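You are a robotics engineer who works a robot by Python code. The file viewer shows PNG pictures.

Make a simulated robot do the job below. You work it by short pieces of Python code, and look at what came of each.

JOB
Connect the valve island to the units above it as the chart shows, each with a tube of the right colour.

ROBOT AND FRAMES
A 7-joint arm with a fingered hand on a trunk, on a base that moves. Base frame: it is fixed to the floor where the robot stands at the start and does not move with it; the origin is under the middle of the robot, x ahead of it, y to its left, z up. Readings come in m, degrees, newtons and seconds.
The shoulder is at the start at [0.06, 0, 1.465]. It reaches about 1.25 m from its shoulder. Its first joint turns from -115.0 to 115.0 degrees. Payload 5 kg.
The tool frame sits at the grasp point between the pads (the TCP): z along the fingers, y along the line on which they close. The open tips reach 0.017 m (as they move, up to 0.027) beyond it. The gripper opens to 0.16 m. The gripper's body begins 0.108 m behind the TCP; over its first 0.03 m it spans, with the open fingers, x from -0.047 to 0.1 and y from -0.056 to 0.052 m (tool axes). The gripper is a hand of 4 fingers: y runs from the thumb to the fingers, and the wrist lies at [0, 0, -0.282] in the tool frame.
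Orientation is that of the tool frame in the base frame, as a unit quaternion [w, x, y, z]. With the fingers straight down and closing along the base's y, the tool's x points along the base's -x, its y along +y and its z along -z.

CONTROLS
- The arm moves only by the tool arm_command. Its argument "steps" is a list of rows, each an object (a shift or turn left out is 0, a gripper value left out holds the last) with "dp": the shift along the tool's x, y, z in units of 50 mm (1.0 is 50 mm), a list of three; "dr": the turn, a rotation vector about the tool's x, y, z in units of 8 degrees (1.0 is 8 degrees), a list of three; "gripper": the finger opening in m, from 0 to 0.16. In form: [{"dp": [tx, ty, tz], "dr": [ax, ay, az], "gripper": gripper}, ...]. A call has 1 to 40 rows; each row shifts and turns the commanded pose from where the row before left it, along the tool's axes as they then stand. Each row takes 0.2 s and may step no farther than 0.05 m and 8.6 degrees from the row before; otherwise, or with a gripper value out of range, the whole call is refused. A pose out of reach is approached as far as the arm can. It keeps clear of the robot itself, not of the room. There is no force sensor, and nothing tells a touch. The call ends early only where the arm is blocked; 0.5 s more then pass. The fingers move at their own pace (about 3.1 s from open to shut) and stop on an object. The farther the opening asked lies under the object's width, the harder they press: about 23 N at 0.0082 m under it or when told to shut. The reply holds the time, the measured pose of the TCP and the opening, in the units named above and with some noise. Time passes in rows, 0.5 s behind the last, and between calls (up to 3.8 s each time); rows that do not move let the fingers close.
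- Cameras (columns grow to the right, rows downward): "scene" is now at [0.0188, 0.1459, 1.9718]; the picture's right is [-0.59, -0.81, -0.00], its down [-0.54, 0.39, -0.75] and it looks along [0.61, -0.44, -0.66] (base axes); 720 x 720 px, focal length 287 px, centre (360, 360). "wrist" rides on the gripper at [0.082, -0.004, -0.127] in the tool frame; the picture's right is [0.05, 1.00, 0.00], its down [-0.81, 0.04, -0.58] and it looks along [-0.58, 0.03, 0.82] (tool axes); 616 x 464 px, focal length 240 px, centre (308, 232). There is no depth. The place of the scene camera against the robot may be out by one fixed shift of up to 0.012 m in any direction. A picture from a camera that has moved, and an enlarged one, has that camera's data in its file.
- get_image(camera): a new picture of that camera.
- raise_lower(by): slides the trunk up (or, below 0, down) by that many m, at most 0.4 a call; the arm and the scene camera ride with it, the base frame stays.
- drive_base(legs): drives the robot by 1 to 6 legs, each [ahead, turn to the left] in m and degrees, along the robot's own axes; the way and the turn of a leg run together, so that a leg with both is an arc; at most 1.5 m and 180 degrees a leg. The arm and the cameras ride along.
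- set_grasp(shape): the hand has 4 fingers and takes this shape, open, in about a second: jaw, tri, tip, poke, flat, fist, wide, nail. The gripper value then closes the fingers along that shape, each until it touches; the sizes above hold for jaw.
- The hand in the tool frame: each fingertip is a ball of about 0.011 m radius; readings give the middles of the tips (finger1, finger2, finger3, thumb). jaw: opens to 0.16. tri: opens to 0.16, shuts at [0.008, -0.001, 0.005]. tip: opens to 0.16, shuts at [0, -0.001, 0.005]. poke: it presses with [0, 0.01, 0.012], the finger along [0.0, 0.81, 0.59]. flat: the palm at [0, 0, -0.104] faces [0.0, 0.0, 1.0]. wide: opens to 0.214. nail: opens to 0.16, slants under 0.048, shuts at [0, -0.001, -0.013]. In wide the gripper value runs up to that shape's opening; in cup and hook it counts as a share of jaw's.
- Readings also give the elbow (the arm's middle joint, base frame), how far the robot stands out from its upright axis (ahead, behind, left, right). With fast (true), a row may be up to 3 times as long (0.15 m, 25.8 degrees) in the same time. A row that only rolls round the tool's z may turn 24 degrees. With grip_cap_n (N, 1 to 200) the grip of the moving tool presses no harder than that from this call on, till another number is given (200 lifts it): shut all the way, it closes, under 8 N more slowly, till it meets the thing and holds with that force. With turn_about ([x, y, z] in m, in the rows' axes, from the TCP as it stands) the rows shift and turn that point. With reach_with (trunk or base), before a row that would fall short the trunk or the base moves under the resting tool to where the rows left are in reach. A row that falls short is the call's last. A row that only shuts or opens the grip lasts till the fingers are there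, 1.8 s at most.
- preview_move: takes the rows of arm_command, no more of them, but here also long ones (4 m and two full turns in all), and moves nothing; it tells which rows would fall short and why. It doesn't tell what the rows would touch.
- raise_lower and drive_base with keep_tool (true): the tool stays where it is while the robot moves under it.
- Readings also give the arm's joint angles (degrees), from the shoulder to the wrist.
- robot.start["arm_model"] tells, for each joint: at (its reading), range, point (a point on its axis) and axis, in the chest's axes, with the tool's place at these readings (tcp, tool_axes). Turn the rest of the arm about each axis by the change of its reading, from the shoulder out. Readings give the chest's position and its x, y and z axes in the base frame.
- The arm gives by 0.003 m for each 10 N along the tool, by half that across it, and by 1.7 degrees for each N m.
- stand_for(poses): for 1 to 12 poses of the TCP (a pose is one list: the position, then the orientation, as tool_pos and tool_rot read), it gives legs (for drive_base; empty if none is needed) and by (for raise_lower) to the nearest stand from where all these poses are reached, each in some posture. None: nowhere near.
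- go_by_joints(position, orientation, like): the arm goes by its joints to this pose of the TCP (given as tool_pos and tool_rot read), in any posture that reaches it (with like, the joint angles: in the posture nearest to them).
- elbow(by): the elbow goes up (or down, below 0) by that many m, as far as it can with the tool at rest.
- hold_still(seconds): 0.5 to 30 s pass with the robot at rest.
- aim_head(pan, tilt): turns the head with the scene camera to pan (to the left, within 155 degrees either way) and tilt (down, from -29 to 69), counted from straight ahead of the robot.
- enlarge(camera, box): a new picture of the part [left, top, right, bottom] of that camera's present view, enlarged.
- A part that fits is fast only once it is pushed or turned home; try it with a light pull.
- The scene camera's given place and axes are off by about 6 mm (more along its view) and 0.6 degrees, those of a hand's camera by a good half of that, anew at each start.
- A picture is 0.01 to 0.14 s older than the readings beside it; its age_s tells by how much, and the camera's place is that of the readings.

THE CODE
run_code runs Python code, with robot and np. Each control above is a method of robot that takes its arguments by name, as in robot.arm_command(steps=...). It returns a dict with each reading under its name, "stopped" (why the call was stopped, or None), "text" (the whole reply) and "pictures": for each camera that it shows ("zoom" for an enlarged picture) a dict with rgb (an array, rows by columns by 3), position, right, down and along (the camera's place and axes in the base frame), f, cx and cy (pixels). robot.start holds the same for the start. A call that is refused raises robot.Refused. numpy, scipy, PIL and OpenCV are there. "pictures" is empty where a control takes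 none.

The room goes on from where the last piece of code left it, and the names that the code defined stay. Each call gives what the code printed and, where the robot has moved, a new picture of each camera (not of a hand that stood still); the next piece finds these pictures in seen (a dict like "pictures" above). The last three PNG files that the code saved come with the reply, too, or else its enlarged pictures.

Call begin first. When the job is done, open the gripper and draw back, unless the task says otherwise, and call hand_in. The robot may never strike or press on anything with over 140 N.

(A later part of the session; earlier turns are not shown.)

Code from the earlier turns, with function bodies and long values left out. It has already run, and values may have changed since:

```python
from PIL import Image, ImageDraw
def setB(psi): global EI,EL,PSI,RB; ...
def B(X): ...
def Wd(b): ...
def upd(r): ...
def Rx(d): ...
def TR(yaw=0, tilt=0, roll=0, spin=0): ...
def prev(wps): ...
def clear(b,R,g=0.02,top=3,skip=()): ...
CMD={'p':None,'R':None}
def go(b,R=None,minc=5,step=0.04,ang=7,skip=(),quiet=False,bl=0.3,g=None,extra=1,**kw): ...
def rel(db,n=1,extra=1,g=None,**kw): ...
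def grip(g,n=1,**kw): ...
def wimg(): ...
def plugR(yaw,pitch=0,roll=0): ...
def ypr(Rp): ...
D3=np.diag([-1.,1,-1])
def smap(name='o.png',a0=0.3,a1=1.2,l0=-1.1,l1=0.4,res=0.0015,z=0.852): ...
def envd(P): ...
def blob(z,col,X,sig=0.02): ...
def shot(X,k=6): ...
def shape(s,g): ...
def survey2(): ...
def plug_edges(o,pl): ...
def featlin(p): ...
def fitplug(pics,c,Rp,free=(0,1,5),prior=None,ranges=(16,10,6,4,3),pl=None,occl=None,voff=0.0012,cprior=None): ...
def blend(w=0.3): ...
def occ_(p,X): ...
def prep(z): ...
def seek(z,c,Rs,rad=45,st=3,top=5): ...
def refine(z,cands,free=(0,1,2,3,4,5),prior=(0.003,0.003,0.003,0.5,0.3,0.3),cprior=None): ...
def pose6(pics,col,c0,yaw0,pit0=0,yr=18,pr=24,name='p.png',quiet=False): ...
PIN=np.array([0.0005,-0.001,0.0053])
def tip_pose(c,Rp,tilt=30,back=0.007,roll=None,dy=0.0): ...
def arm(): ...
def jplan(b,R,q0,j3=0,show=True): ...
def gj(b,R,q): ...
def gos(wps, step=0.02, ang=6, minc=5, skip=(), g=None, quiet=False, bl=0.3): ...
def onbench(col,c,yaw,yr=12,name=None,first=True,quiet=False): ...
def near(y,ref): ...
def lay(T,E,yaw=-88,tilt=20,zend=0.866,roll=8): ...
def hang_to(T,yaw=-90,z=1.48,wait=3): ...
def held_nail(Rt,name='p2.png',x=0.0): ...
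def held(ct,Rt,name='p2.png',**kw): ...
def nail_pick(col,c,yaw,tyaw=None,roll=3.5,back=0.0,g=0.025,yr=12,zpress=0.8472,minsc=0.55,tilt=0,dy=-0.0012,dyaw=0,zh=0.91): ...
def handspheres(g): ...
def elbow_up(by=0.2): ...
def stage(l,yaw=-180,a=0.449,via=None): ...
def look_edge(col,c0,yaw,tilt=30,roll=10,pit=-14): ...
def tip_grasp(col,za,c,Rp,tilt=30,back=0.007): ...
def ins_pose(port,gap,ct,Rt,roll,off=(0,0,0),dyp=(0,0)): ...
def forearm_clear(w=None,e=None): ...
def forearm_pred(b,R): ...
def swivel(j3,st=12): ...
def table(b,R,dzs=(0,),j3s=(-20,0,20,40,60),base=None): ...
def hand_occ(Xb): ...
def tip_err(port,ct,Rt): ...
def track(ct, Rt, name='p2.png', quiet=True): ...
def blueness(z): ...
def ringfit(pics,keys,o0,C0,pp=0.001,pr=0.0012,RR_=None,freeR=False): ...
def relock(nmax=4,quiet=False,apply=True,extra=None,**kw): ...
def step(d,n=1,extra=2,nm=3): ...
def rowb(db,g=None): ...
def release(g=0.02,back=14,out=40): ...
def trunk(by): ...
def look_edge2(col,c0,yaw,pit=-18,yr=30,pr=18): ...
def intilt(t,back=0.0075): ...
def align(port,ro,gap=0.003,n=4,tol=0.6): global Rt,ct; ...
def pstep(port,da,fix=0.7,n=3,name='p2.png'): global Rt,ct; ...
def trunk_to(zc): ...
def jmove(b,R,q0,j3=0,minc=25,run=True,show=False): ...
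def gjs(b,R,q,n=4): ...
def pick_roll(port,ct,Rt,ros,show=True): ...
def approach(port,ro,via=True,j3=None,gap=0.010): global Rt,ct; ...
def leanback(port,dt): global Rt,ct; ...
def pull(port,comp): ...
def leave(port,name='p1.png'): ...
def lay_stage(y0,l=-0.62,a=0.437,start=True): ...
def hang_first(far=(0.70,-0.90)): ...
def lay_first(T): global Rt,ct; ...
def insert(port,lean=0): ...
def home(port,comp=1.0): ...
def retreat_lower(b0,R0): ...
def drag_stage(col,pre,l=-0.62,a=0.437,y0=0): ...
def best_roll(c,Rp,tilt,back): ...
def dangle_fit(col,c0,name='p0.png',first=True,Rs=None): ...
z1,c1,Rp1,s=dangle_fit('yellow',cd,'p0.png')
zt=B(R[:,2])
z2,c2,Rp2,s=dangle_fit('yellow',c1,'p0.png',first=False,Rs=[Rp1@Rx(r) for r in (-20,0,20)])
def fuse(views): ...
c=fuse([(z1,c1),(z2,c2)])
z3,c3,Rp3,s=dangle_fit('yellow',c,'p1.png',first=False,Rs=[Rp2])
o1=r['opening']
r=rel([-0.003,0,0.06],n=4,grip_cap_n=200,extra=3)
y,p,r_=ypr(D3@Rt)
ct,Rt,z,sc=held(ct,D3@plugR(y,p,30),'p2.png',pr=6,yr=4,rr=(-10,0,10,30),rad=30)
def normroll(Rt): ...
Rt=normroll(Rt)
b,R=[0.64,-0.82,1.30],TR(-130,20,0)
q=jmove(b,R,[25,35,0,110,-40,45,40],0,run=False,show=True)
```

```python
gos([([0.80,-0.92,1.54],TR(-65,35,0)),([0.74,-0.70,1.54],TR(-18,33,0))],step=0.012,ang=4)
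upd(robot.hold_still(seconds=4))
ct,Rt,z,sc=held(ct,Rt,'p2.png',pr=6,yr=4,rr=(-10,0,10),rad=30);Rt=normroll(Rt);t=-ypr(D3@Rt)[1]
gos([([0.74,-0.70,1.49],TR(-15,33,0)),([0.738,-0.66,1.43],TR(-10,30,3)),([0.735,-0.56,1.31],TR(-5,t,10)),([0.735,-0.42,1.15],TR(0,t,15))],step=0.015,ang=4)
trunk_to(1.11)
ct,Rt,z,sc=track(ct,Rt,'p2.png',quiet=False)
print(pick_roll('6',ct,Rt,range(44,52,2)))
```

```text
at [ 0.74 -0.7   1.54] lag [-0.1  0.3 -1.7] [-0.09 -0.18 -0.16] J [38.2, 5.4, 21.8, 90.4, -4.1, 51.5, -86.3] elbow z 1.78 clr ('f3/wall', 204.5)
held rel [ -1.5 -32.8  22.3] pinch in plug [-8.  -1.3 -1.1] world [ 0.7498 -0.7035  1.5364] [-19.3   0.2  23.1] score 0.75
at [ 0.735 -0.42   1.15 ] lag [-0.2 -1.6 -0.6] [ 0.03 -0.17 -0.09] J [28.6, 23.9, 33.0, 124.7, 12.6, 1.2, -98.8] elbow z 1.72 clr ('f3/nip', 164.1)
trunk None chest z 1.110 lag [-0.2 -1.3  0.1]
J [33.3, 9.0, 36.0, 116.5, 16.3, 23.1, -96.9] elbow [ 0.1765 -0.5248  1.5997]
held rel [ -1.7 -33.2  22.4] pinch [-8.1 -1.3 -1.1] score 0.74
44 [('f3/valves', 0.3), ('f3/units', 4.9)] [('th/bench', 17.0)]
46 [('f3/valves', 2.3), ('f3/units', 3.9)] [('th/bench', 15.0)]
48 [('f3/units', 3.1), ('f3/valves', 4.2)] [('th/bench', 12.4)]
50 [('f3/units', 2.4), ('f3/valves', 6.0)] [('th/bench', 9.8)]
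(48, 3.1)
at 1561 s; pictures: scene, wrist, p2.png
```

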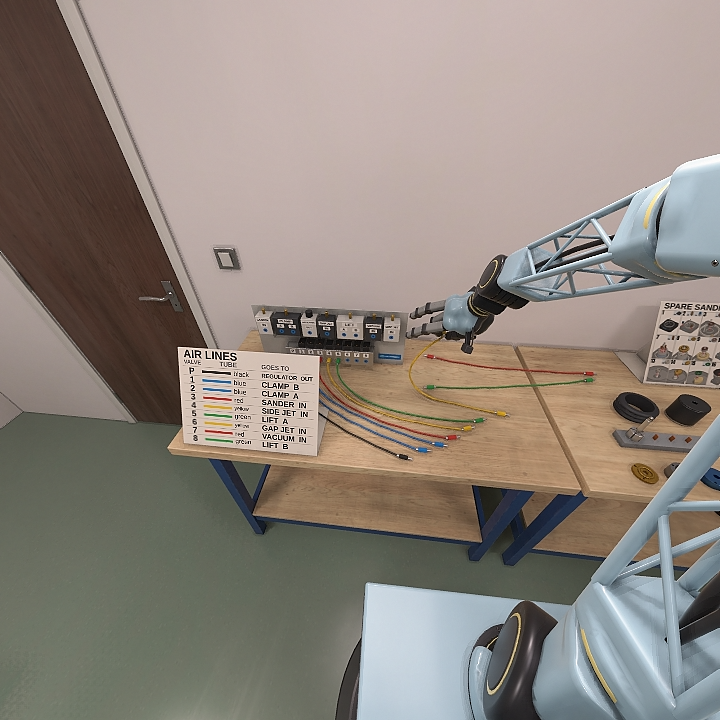

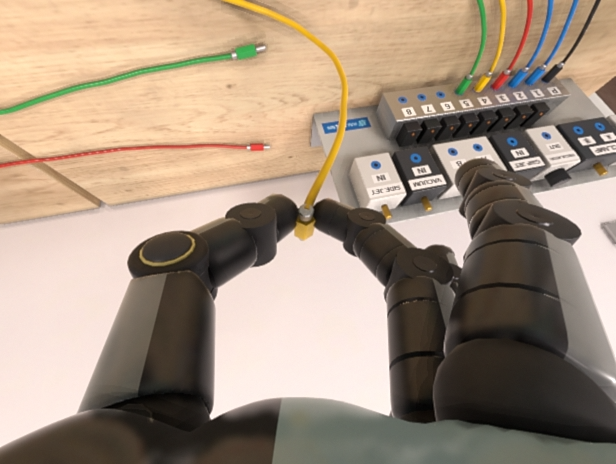

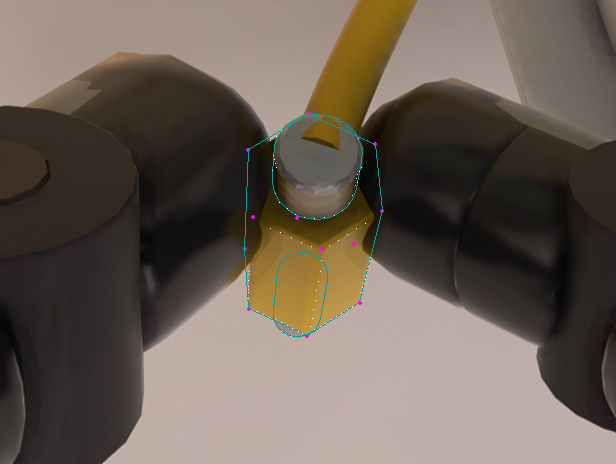

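```python
RO=48
approach('6',RO,j3=None)
ok=align('6',RO,n=5)
Image.open('p2.png').save('p0.png')
assert ok
insert('6',lean=0)
b0,R0=leave('6','p1.png')
```

```text
at [ 0.825  -0.165   0.9657] lag [-0.8 -1.6  1.2] [-0.13  0.24 -0.06] J [30.1, 54.7, 59.3, 110.1, 22.6, -10.3, -103.5] elbow z 1.38 clr ('f3/units', 31.7)
rings {'LB': 60, 'VAC': 4, '7': 60, '8': 27, '6': 49, '5': 35, '4': 20, '3': 21} hand off by [-0.7 -1.   1.5] [-0.05  0.23  0.03] dR 0.01
held rel [ -2.1 -32.7  21.6] pinch [-8.  -1.4 -1. ] score 0.74
(('units', 154.6), array([  23.,   63.,   56.,  104.,   20.,  -14., -105.]))
at [ 0.846  -0.1151  0.8956] lag [ 0.8  1.3 -1. ] [ 0.2  -0.03 -0.19] J [22.8, 63.3, 56.1, 104.3, 18.6, -14.6, -103.5] clr ('th/bench', 12.8)
align 6 dev [-1.1  0.5 -1.3] tip [-11.04   0.72  -1.34] [0.3 0. ] rel [ -1.8 -33.1  21.2] sc 0.69 ('units', 156.3)
align 6 dev [ 1.1 -0.4  0.2] tip [-2.05 -0.53  0.15] [ 0.2 -0.2] rel [ -2.1 -33.1  21.7] sc 0.69 ('units', 147.6)
push 6.2 dev [-0.8  0.2  0.2] tip [ 2.96 -0.09  0.21] [ 0.4 -0.4] rel [ -2.  -33.4  22.3] pinch [-7.5 -1.4 -1.3] sc 0.70 op 0.0103
push 5.5 dev [-1.2  0.5 -0.9] tip [ 7.18 -0.32 -0.02] [-1.   0.6] rel [ -2.3 -31.7  22.4] pinch [-7.4 -1.6 -1.3] sc 0.64 op 0.0103
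push 3.0 dev [-1.4  0.6 -0.1] tip [ 8.41 -0.31  0.12] [-1.9  1.1] rel [ -2.6 -30.6  22.1] pinch [-7.1 -1.5 -1.4] sc 0.67 op 0.0103
push 3.0 dev [-1.9  0.2  0.2] tip [ 9.13 -0.4   0.25] [-2.3  1. ] rel [ -2.9 -30.3  22.2] pinch [-6.7 -1.5 -1.5] sc 0.67 op 0.0103
push 3.0 dev [ 0.8 -0.5  0.1] tip [12.7  -0.59  0.4 ] [-1.8  1. ] rel [ -2.7 -30.8  22.4] pinch [-6.5 -1.6 -1.5] sc 0.69 op 0.0103
push 2.0 dev [-1.6  0.1  0.5] tip [13.   -0.57  0.23] [-2.   0.1] rel [ -3.3 -31.   21.9] pinch [-6.3 -1.5 -1.5] sc 0.70 op 0.0103
home True click True compression 5.2 [-0.0298, 0.0945, 0.0048] [('f3/units', 2.8), ('f3/valves', 3.8)]
push -5.2 dev [ 4.5 -0.3 -0.1] tip [12.46 -0.62  0.37] [-1.3  0.2] rel [ -2.8 -31.8  22.3] pinch [-6.4 -1.6 -1.6] sc 0.68 op 0.0103
push -3.0 dev [ 2.7 -0.4 -0. ] tip [12.3  -0.61  0.42] [-0.7  0.2] rel [ -2.4 -32.3  22.7] pinch [-6.6 -1.6 -1.6] sc 0.68 op 0.0102
pull: hand moved 1.0 of 8.2
LATCHED 6
[[0.03, 0.1242, -0.0148], [0.0007, 0.0203, 0.0061], [-0.0295, 0.1249, -0.0148], [-0.0006, -0.0235, 0.004]] (array([-0.5,  1.1,  0.8]), array([-0.08,  0.07, -0.11]))
rings {'7': 26, '6': 28, '8': 24, '5': 30, '4': 23, '3': 21, 'LB': 60, '2': 7, '1': 10, 'P': 10} hand off by [-1.3  0.8  0.3] [-0.05  0.03  0.03] dR -0.00
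at 1581 s; pictures: scene, wrist, p0.png, p2.png, p1.png
```

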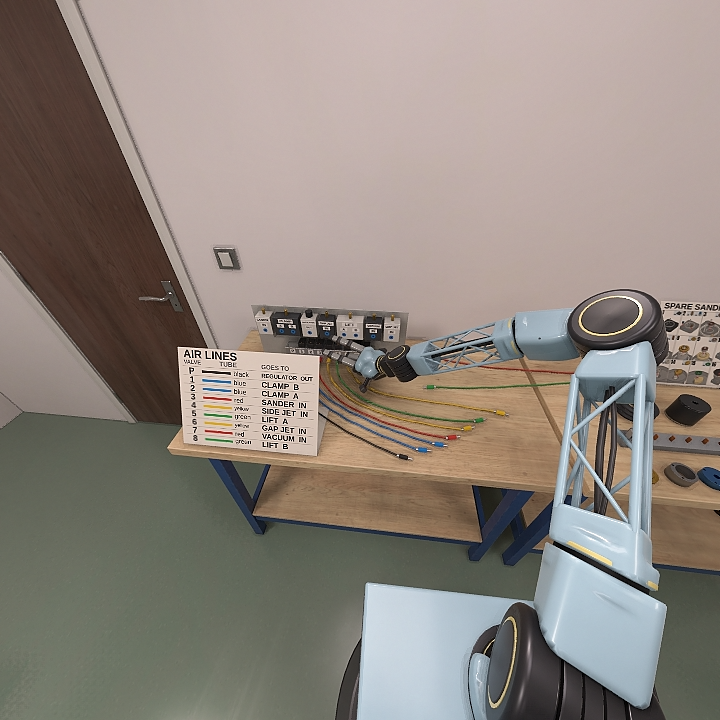

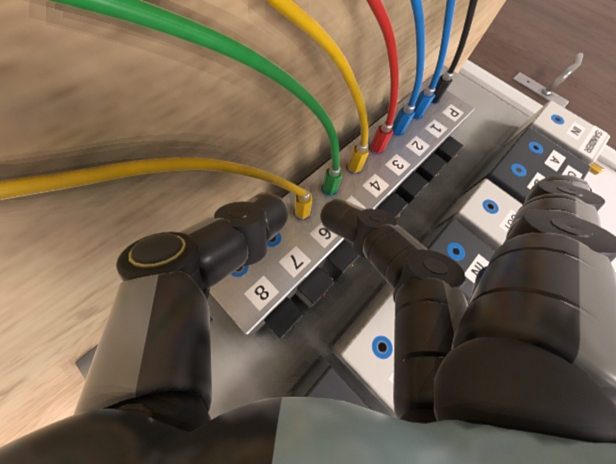

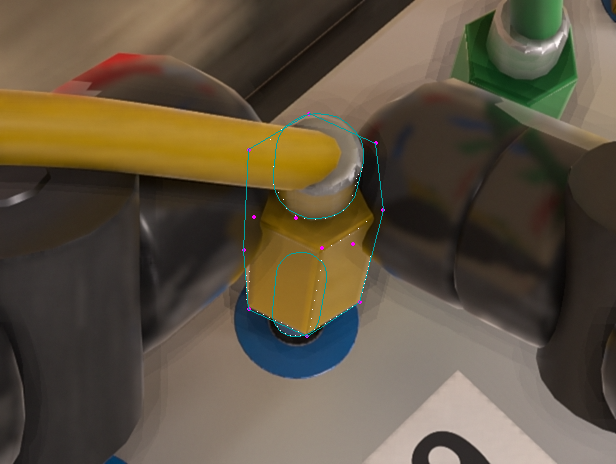

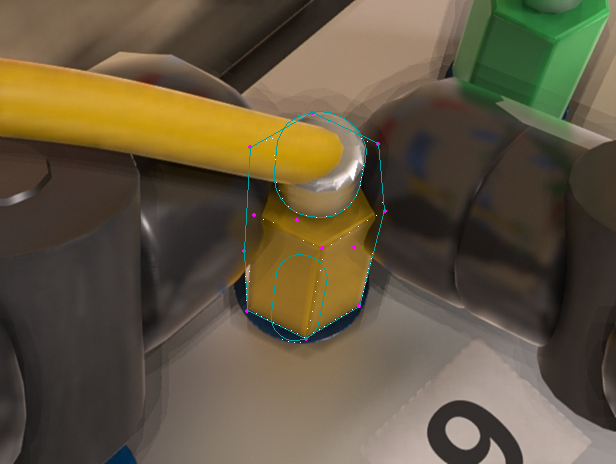

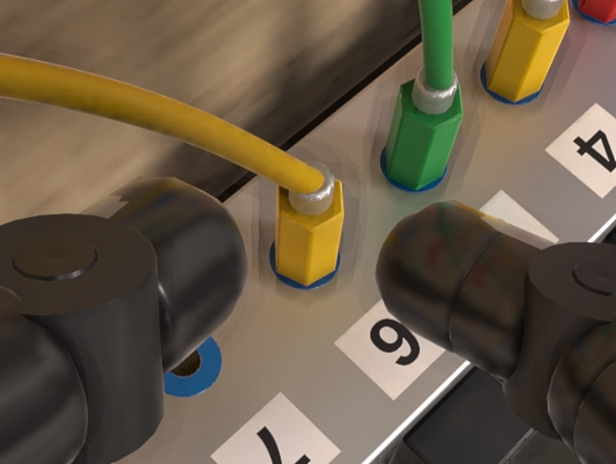

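```python
retreat_lower(b0,R0)
gos([([0.78,-0.52,1.04],TR(-70,0,0)),([0.80,-0.54,1.02],TR(-140,0,0)),([0.84,-0.53,1.0],TR(-210,0,2)),([0.92,-0.50,0.96],TR(-275,0,3.5))],step=0.03,ang=7.5)
print(clear([0.998,-0.445,0.86],TR(-275,0,3.5),0.025,4,skip=('bench',)),prev([(Wd([0.998,-0.445,0.91]),TR(-275,0,3.5)),(Wd([0.998,-0.445,0.847]),TR(-275,0,3.5))])[:200])
c,Rp,s=onbench('red',[0.998,-0.445],85,12,name='p0.png')
arm()
```

```text
trunk None chest z 1.280 lag [ 1.5  2.1 -1.5]
J [-2.5, 37.6, 8.3, 100.2, -4.6, 37.2, -76.6] elbow [ 0.4078 -0.4623  1.65  ]
at [ 0.92 -0.5   0.96] lag [0.7 2.  1.1] [-0.07  0.04  0.09] J [-20.4, 73.0, -50.6, 61.0, 52.0, 70.3, 159.8] elbow z 1.40 clr ('f3/units', 35.2)
[('wrist/wall', 29.4), ('th/wall', 34.3), ('palm/wall', 49.2), ('f3/panel', 63.7)] would fall short: row 4, 5 (row 4: joint 7 at its end (1 is at the shoulder); short by 0.021 m and 0.0 degrees; another posture of the arm reaches the last pose; with reach_with the robot looks for a 
plug [ 0.9808 -0.4768  0.855 ] 84.3 score 0.39
J [-20.4, 73.0, -50.6, 61.0, 52.0, 70.3, 159.8] elbow [ 0.5323 -0.3417  1.3992]
at 1597 s; pictures: scene, wrist, p0.png
```

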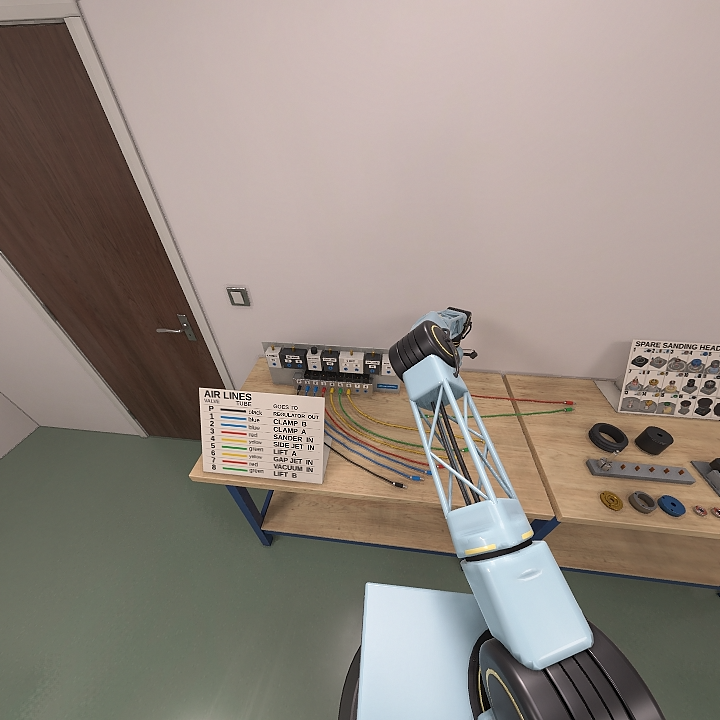

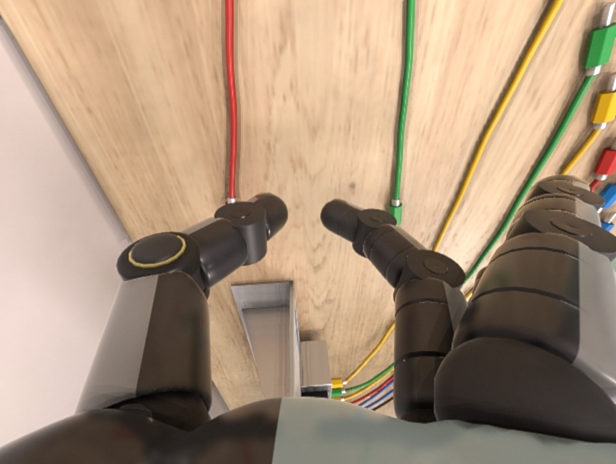

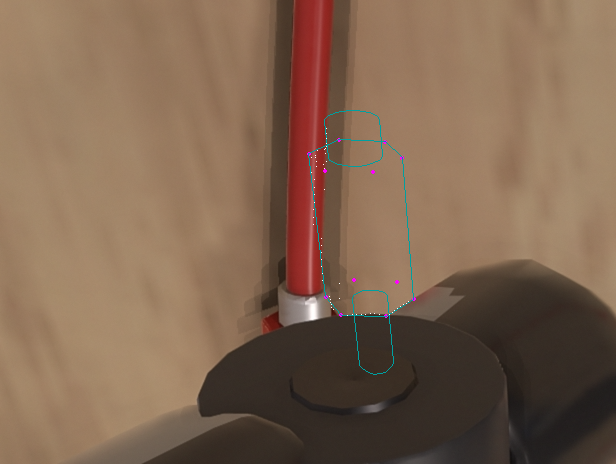

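```python
print(prev([(Wd([0.998,-0.445,0.91]),TR(-261,0,3.5)),(Wd([0.998,-0.445,0.847]),TR(-261,0,3.5))])[:200])
go([0.93,-0.49,0.96],TR(-261,0,3.5),quiet=True)
ct,Rt,z,sc=nail_pick('red',[0.996,-0.445],84,tyaw=-276,dyaw=15,yr=9,g=0.027)
arm()
```

```text
every row is in reach
fingertips at the last pose, as now bent (base frame): [[0.712, -0.718, 0.87], [0.818, -0.701, 0.843], [0.719, -0.658, 0.87], [0.861, -0.706, 0.842]]
plug [ 0.9971 -0.4454  0.855 ] 79.4 score 0.83
plug [ 0.9966 -0.4439  0.855 ] 79.1 score 0.83
down lag [0.1 0.4 2.5] opening 0.0095 0.0031
held rel [-0.8  1.7 -2. ] pinch in plug [ 1.8  2.2 -7.3] world [ 0.9982 -0.4459  0.8811] [93.2  1.7  1.5] score 0.63
J [-11.3, 88.0, -46.2, 27.4, 48.1, 76.7, 168.3] elbow [ 0.5652 -0.4138  1.2644]
at 1610 s; pictures: scene, wrist, p0.png, p1.png, p2.png
```

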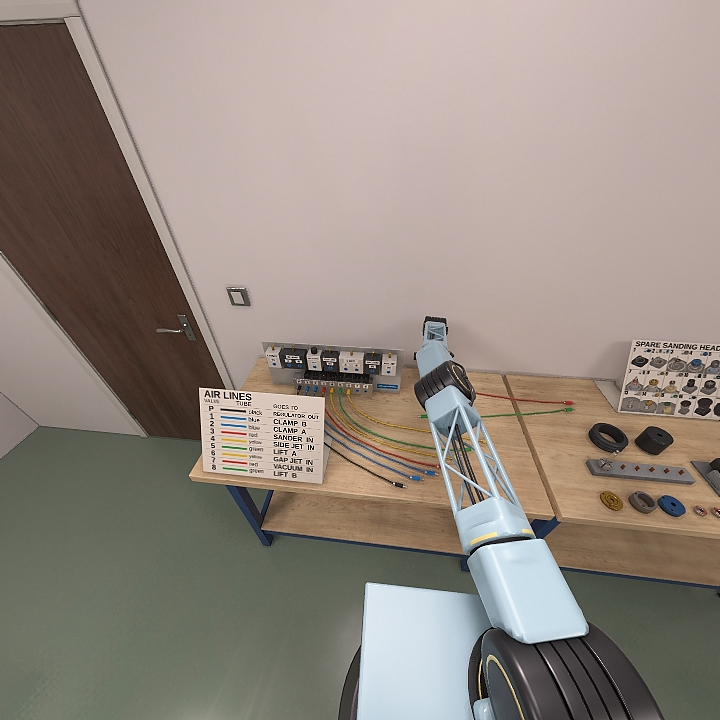

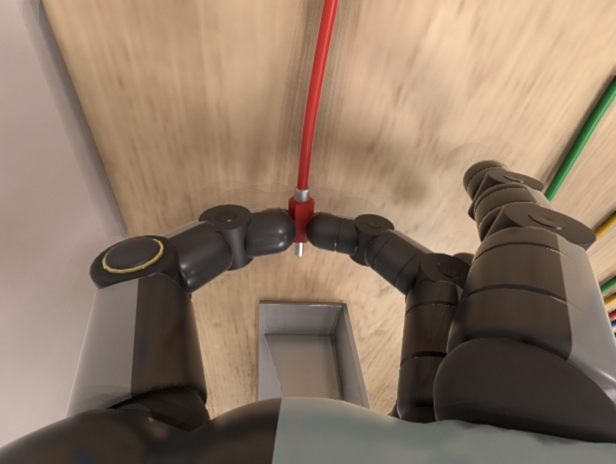

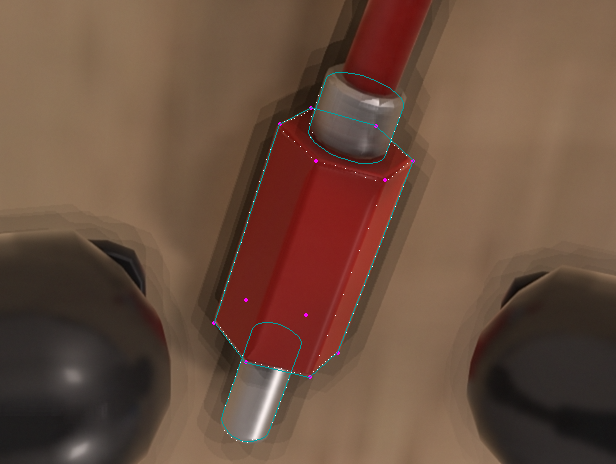

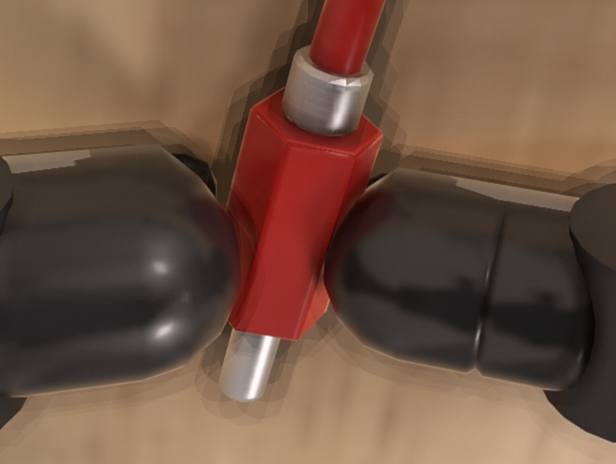

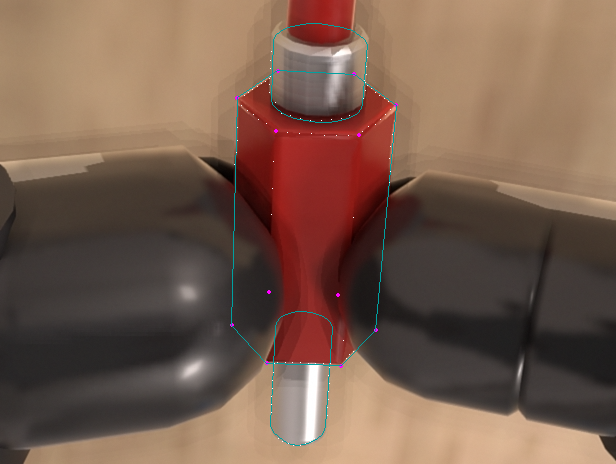

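```python
gos([([0.97,-0.48,0.94],TR(-255,0,2)),([0.91,-0.56,1.03],TR(-240,0,0))],step=0.015,ang=5,quiet=True)
elbow_up(0.2)
za,c,Rp,s=drag_stage('red',[([0.82,-0.75,1.15],TR(-215,0,0))],l=-0.73,a=0.435,y0=-180)
assert s>0.7
ct,Rt,z,sc=tip_grasp('red',za,c,Rp,tilt=33,back=0.007)
rel([0.02,-0.01,0.10],n=5);arm()
```

```text
elbow None [-1.0, 56.3, -13.0, 67.5, 12.9, 57.7, 137.7] [ 0.5049 -0.4836  1.5181] [ 0.6  0.7 -0.8]
at [ 0.435 -0.73   0.858] lag [-0.7  1.9 -0.1] [ 0.26 -0.16 -0.05] J [20.5, 46.2, -10.2, 135.9, -4.3, -5.4, 68.0] elbow z 1.60 clr ('f1/bench', 11.0)
  view [ 0.4357 -0.7211  0.8422] [163.5 -10.1  -9.6] score 0.85
pose [ 0.4357 -0.7211  0.8422] [163.5 -10.1  -9.6]
plug [ 0.4373 -0.7221  0.8454] [163.8 -11.9 -12. ] score 0.83 roll 6
before closing [-6.9  0.6  0.7] score 0.84
opening 0.0099 0.0096
held rel [ -0.1 -32.4  28.3] pinch in plug [-6.4 -0.5  0.6] world [ 0.4377 -0.7229  0.8804] [163.7 -11.3  34.3] score 0.75
J [17.1, 37.8, -12.8, 119.2, -1.7, 43.7, 82.5] elbow [ 0.3935 -0.5918  1.6506]
at 1643 s; pictures: scene, wrist, p0.png, p1.png, p2.png
```

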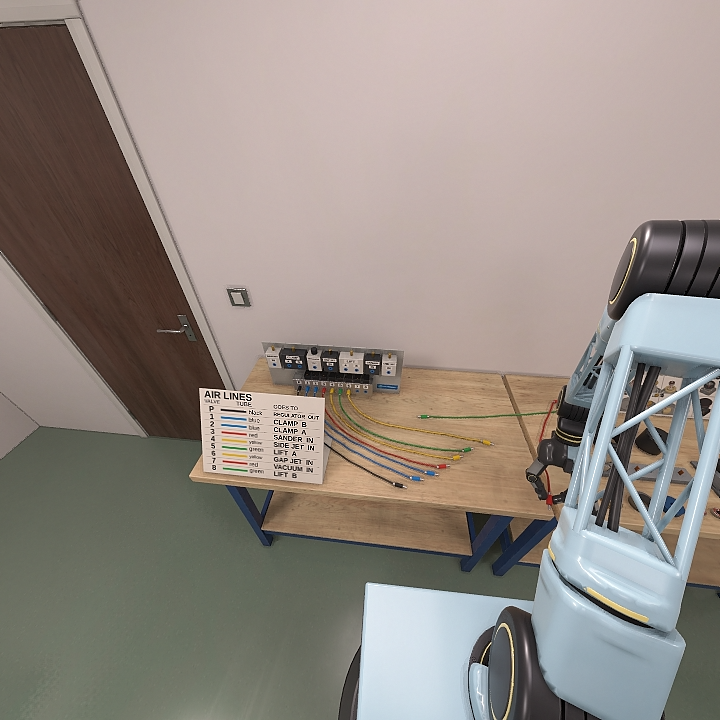

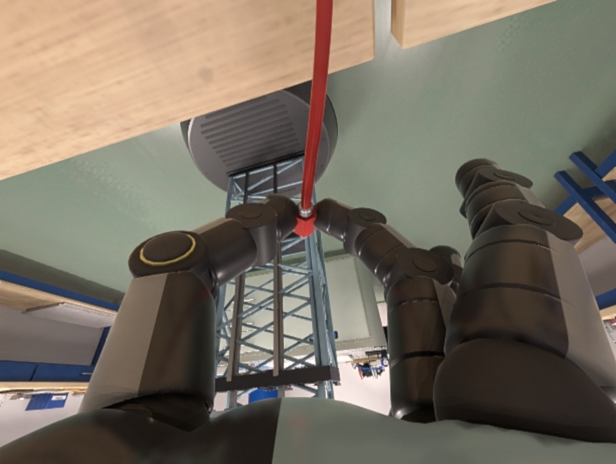

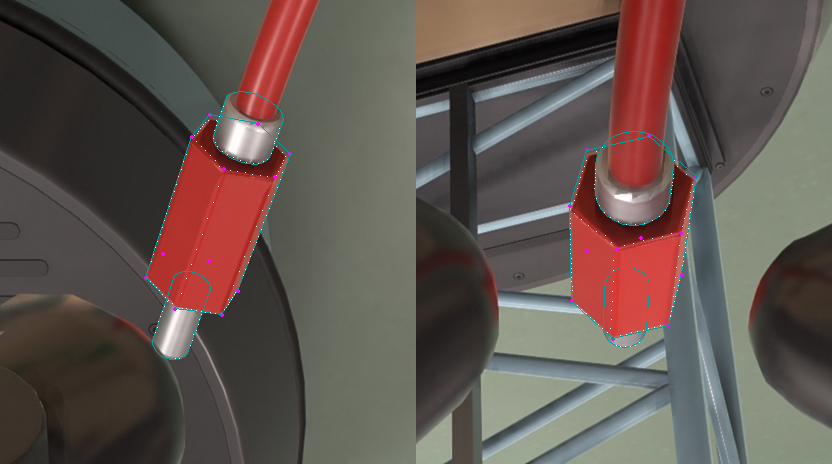

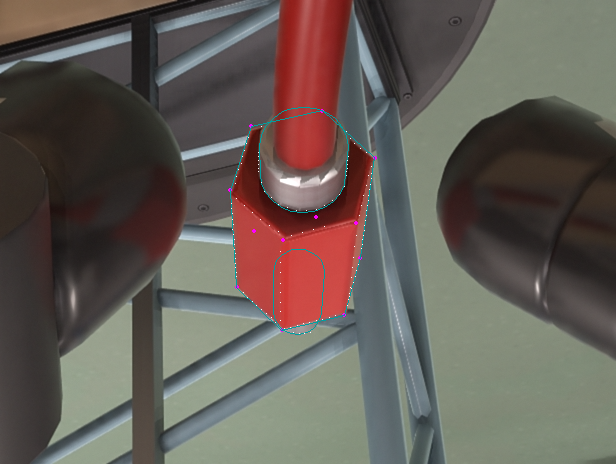

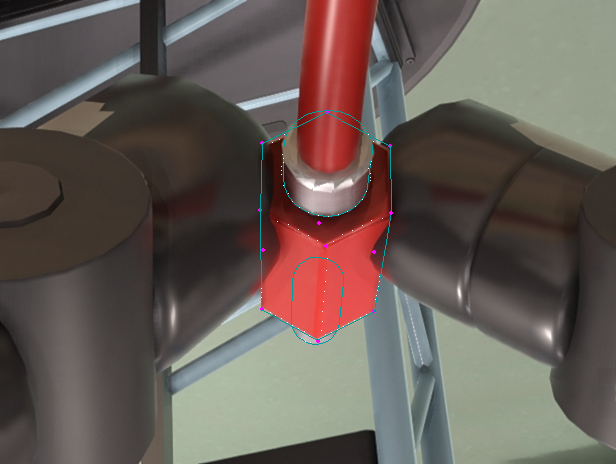

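```python
def lay_first(T,Ea=0.78):
    global ct,Rt
    gos([([T[0],T[1],1.49],TR(-18,35,0))],step=0.012,ang=4)
    upd(robot.hold_still(seconds=3))
    c_,R_=intilt(-ypr(D3@Rt)[1]-4,-(Rt.T@(PIN-ct))[0])
    ct,Rt,z,sc=held(c_,R_,'p2.png',pr=6,yr=4,rr=(-10,0,10),rad=30)
    t=-ypr(D3@Rt)[1];T=np.array(T);E=np.array([Ea,T[1]+0.23]);w=lambda f,z:[*(T+(E-T)*f),z]
    gos([(w(0,1.46),TR(-15,33,0)),(w(0.18,1.40),TR(-10,30,3)),(w(0.53,1.30),TR(-5,t,10)),(w(1,1.15),TR(0,t,15))],step=0.015,ang=4)
    trunk_to(1.11)
gos([([0.52,-0.74,1.10],TR(-160,12,3))],step=0.02,quiet=True)
gos([([0.62,-0.80,1.25],TR(-120,15,0)),([0.72,-0.86,1.38],TR(-90,25,0)),([0.82,-0.94,1.50],TR(-70,35,0))],step=0.018,ang=5)
lay_first((0.865,-0.735),0.845)
ct,Rt,z,sc=track(ct,Rt,'p2.png',quiet=False)
RO=48
approach('7',RO,j3=None)
ok=align('7',RO,n=5)
Image.open('p2.png').save('p0.png')
assert ok
```

```text
at [ 0.82 -0.94  1.5 ] lag [-2.1  0.   0.7] [-0.04 -0.38 -0.03] J [27.7, 31.2, 6.1, 58.5, -30.8, 67.7, -35.9] elbow z 1.68 clr ('f3/wall', 183.2)
at [ 0.865 -0.735  1.49 ] lag [-1.  -0.3  0.1] [-0.26  0.06 -0.03] J [37.2, 21.3, 27.1, 77.6, -16.3, 48.8, -78.8] elbow z 1.74 clr ('f3/wall', 175.6)
held rel [ -1.3 -25.1  25.3] pinch in plug [-6.4 -0.3  0.9] world [ 0.8732 -0.7383  1.4858] [-19.2   9.9  26. ] score 0.73
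at [ 0.845 -0.505  1.15 ] lag [-0.2  0.5  0.2] [ 0.    0.13 -0.18] J [34.1, 36.4, 35.1, 101.7, -8.2, 23.2, -87.5] elbow z 1.66 clr ('f3/panel', 125.8)
trunk None chest z 1.113 lag [1.2 0.2 1.5]
J [38.6, 27.2, 41.6, 93.2, -4.3, 40.5, -87.1] elbow [ 0.2886 -0.6195  1.5419]
held rel [ -1.6 -23.1  25.1] pinch [-6.4 -0.3  0.9] score 0.74
at [ 0.825  -0.2029  0.9676] lag [ 0.4 -2.4  0.2] [-0.01 -0.22  0.11] J [33.3, 54.3, 57.8, 104.9, 5.3, 7.7, -88.5] elbow z 1.38 clr ('f3/units', 24.8)
rings {'VAC': 25, '8': 19, '7': 60, '6': 18, 'SIDE': 60, 'LA': 40, 'GAP': 23} hand off by [ 0.1 -1.5 -0.7] [-0.13 -0.28 -0.02] dR 0.03
held rel [ -1.4 -23.5  25.2] pinch [-6.2 -0.3  0.8] score 0.78
(('units', 125.0), array([ 25.,  61.,  53., 100.,   4.,   3., -89.]))
at [ 0.8486 -0.1528  0.8975] lag [-0.3  2.6  0.2] [-0.08 -0.02  0.04] J [24.9, 61.0, 53.3, 99.8, 3.7, 3.0, -88.0] clr ('f3/units', 12.0)
align 7 dev [-0.7  2.   0.2] tip [-10.57   2.74   0.02] [ 1.2 -0.1] rel [ -0.8 -24.4  25.6] sc 0.79 ('units', 124.7)
align 7 dev [ 0.7 -0.4 -0.2] tip [-2.29 -0.18 -0.43] [ 0.4 -0.3] rel [ -0.7 -24.7  25.1] sc 0.80 ('units', 120.6)
at 1684 s; pictures: scene, wrist, p2.png, p0.png
```

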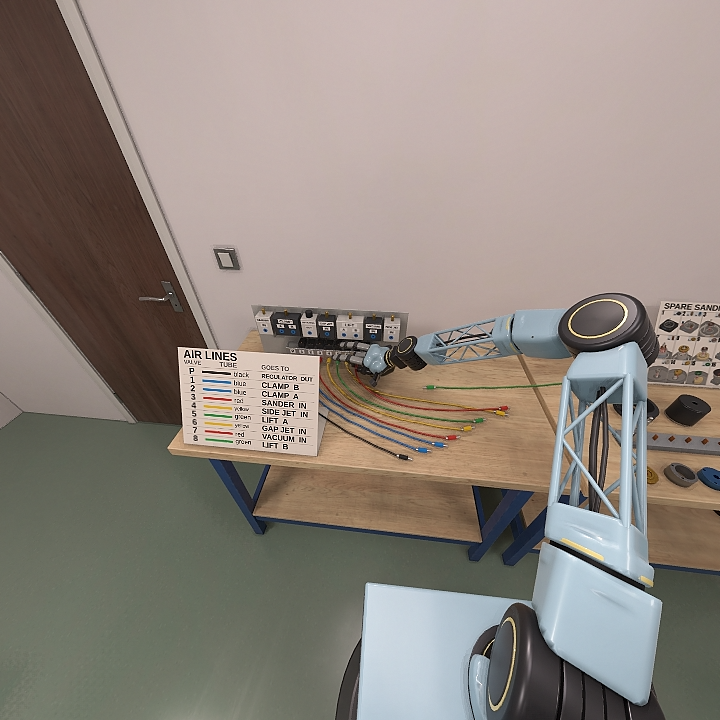

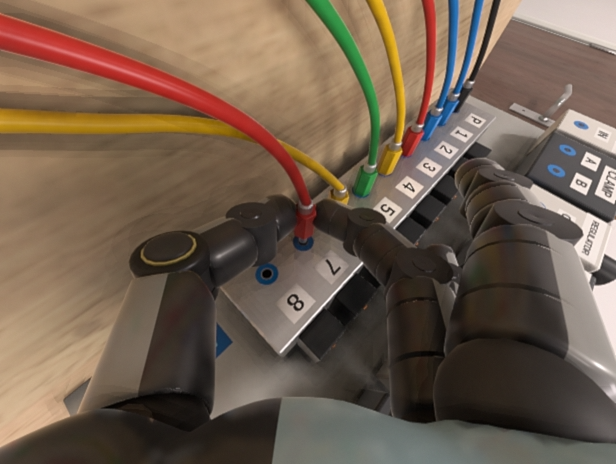

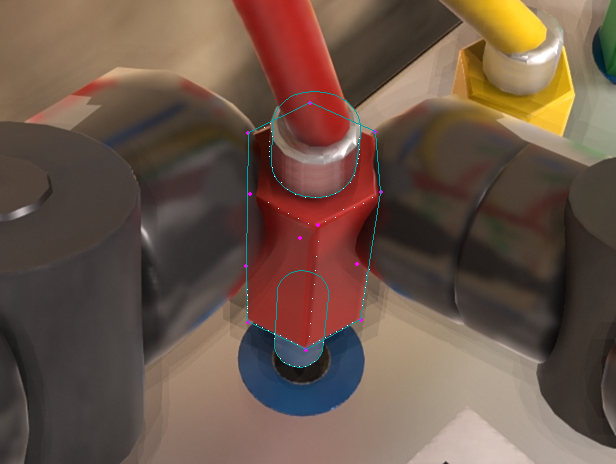

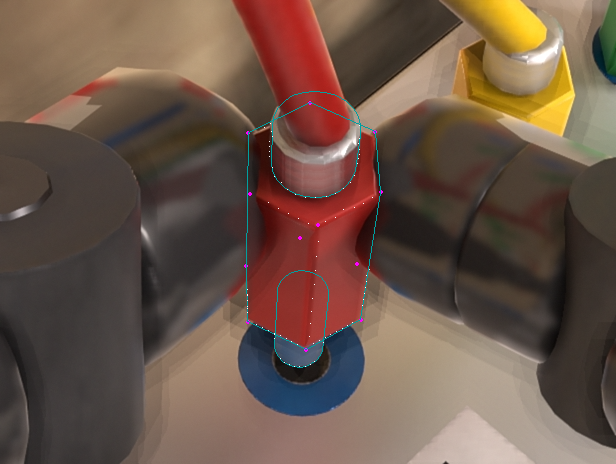

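```python
insert('7',lean=8)
b0,R0=leave('7','p1.png')
retreat_lower(b0,R0)
go([0.80,-0.85,1.15],TR(-60,0,0),step=0.03,quiet=True)
smap('o.png',0.42,1.1,-1.1,0.1,0.0013)
```

```text
push 6.5 dev [-0.2 -0.1  0.2] tip [ 3.83 -0.19  0.13] [ 0.3 -0.4] rel [ -0.8 -24.7  25. ] pinch [-6.2 -0.3  0.8] sc 0.72 op 0.0089
push 5.5 dev [-1.2  0.3 -0.1] tip [ 7.77 -0.24  0.03] [-0.2 -0.5] rel [ -1.1 -24.2  24.9] pinch [-5.9 -0.3  0.6] sc 0.72 op 0.0089
lean 8 dev [ 0.6  0.6 -0.8] tip (array([ 8.36, -0.23,  0.04]), array([-1.3,  0.9])) rel [ -1.  -30.6  25.2] sc 0.72 [('f3/units', 3.9), ('f3/valves', 5.6)]
push 3.0 dev [-1.9  0.4 -0. ] tip [ 9.68  0.02 -0.13] [-1.7  0.7] rel [ -1.4 -30.1  24.8] pinch [-6.1 -0.3  0.8] sc 0.72 op 0.0091
push 3.0 dev [-2.1 -0.3  0.1] tip [10.52 -0.03 -0.07] [-1.4  0.8] rel [ -1.1 -30.3  25.2] pinch [-6.  -0.3  0.9] sc 0.73 op 0.0091
push 3.0 dev [1.1 0.  0.4] tip [14.78  0.02 -0.02] [-1.5  0.4] rel [ -1.4 -30.5  24.9] pinch [-6.1 -0.2  1. ] sc 0.76 op 0.0091
push 2.0 dev [-1.7  0.  -0.1] tip [15.15  0.18 -0.16] [-1.2  0.3] rel [ -1.4 -30.7  24.9] pinch [-6.2 -0.2  1. ] sc 0.77 op 0.0091
home True click True compression 5.8 [-0.0304, 0.0944, 0.0047] [('f3/units', -1.1), ('f3/valves', 5.3)]
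push -5.8 dev [ 5.1 -0.5  0.3] tip [14.49 -0.01  0.05] [-0.6  0.1] rel [ -1.1 -31.6  25.2] pinch [-6.3 -0.2  0.9] sc 0.77 op 0.009
push -3.0 dev [ 2.6  0.  -0.3] tip [14.17 -0.19  0.06] [-1.1  0.2] rel [ -1.3 -31.4  25.1] pinch [-6.3 -0.4  0.9] sc 0.78 op 0.0086
pull: hand moved 1.1 of 8.8
LATCHED 7
[[0.0288, 0.119, -0.0088], [0.0002, 0.0203, 0.0058], [-0.0304, 0.1252, -0.0151], [0.0006, -0.022, 0.004]] (array([-2.2,  0.5,  1.5]), array([0.11, 0.12, 0.  ]))
rings {'8': 26, '7': 30, '6': 24, '5': 31, '4': 21, 'VAC': 27, 'GAP': 19} hand off by [-2.6 -0.1  0.9] [ 0.   -0.05  0.03] dR 0.05
trunk None chest z 1.279 lag [ 1.4  0.7 -1. ]
J [7.6, 38.9, 20.5, 100.6, -16.8, 38.1, -68.1] elbow [ 0.4134 -0.5126  1.6418]
at [ 0.8  -0.85  1.15] lag [ 2.   3.3 -2.4] [0.15 0.06 0.34] J [30.2, 45.7, 5.4, 71.0, -4.2, 63.6, -53.9] clr ('f3/units', 74.6)
at 1707 s; pictures: scene, wrist, p2.png, p1.png, o.png
```

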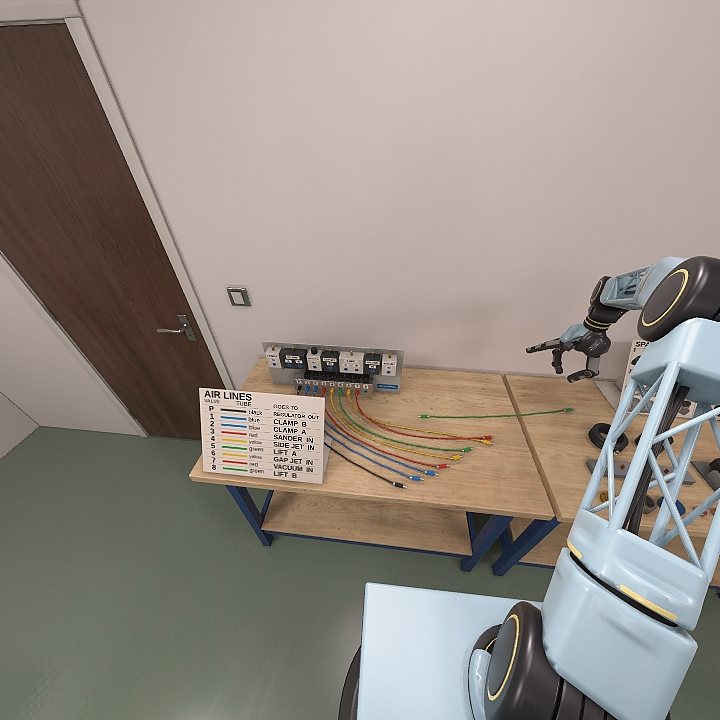

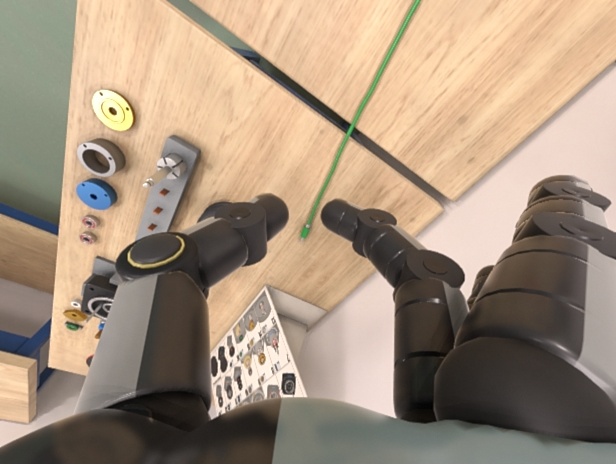

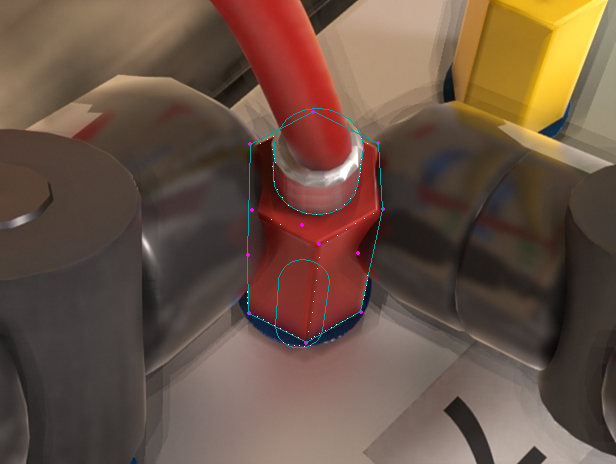

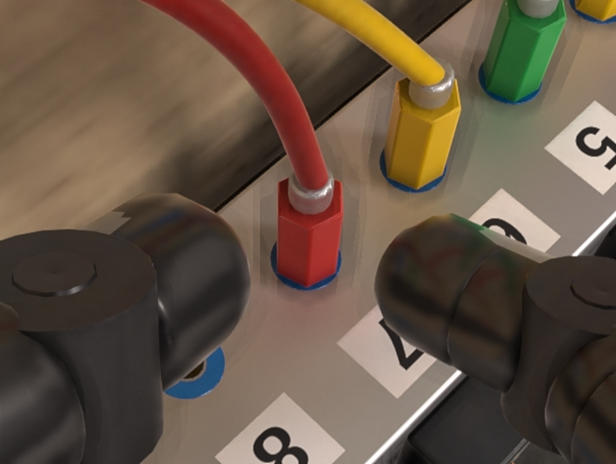

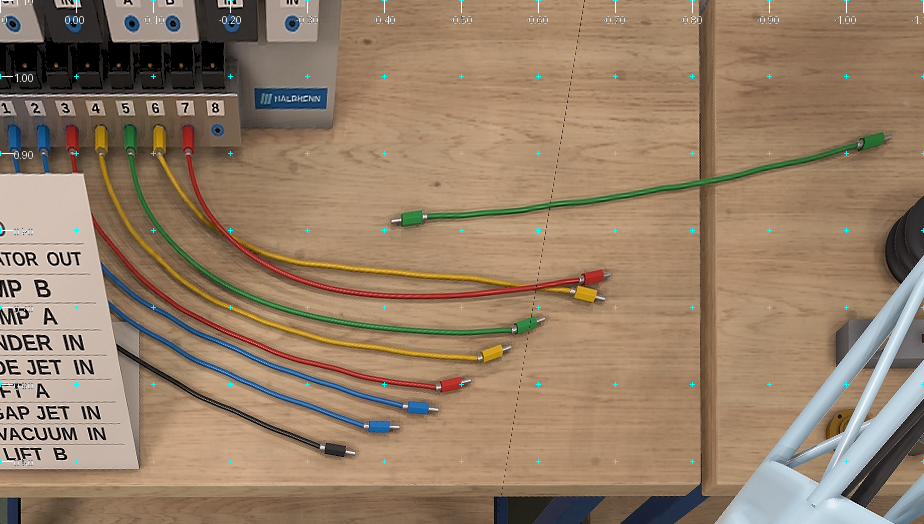

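```python
go([0.81,-0.46,0.98],TR(-83,0,3.5),step=0.03,quiet=True)
ct,Rt,z,sc=nail_pick('green',[0.816,-0.434],97,tyaw=-83,yr=9)
assert sc>0.5
za,c,Rp,s=drag_stage('green',[([0.815,-0.47,0.93],TR(-82,0,3)),([0.81,-0.56,1.03],TR(-78,0,0)),([0.79,-0.75,1.15],TR(-50,0,0))],l=-0.73,a=0.435)
assert s>0.7
ct,Rt,z,sc=tip_grasp('green',za,c,Rp,tilt=33,back=0.0075)
rel([0.02,-0.01,0.10],n=5);arm()
```

```text
at [ 0.81 -0.46  0.98] lag [ 3.2  1.  -2.9] [-0.06  0.07 -0.22] J [-1.5, 47.8, -0.6, 92.0, 1.0, 36.9, -5.4] clr ('f1/panel', 72.6)
plug [ 0.8161 -0.4313  0.855 ] 97.8 score 0.81
plug [ 0.817  -0.4323  0.855 ] 97.9 score 0.83
down lag [-0.2 -0.   2.9] opening 0.0086 0.0025
held rel [179.9   0.9   6.4] pinch in plug [-0.8 -2.6 -7.9] world [ 0.8156 -0.4318  0.8819] [97.9  0.9  2.9] score 0.59
at [ 0.435 -0.73   0.858] lag [ 0.1 -0.9  0.6] [-0.37  0.12  0.29] J [50.5, 47.2, 13.3, 130.2, -25.5, 9.4, -104.7] elbow z 1.59 clr ('f3/bench', 12.3)
  view [ 0.4347 -0.7248  0.8435] [160.7 -14.  -18.9] score 0.85
pose [ 0.4347 -0.7248  0.8435] [160.7 -14.  -18.9]
plug [ 0.4357 -0.7253  0.8436] [160.9 -14.2 -19.9] score 0.84 roll 6
before closing [-8.1  0.9 -1.3] score 0.85
opening 0.0106 0.01
held rel [ -2.1 -31.7  25.5] pinch in plug [-7.5  0.3 -0.1] world [ 0.4352 -0.7242  0.8798] [158.9 -13.1  32.2] score 0.72
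J [-10.8, 49.4, -49.6, 120.4, 36.3, 48.9, 49.7] elbow [ 0.4618 -0.4398  1.5873]
at 1757 s; pictures: scene, wrist, p0.png, p1.png, p2.png
```

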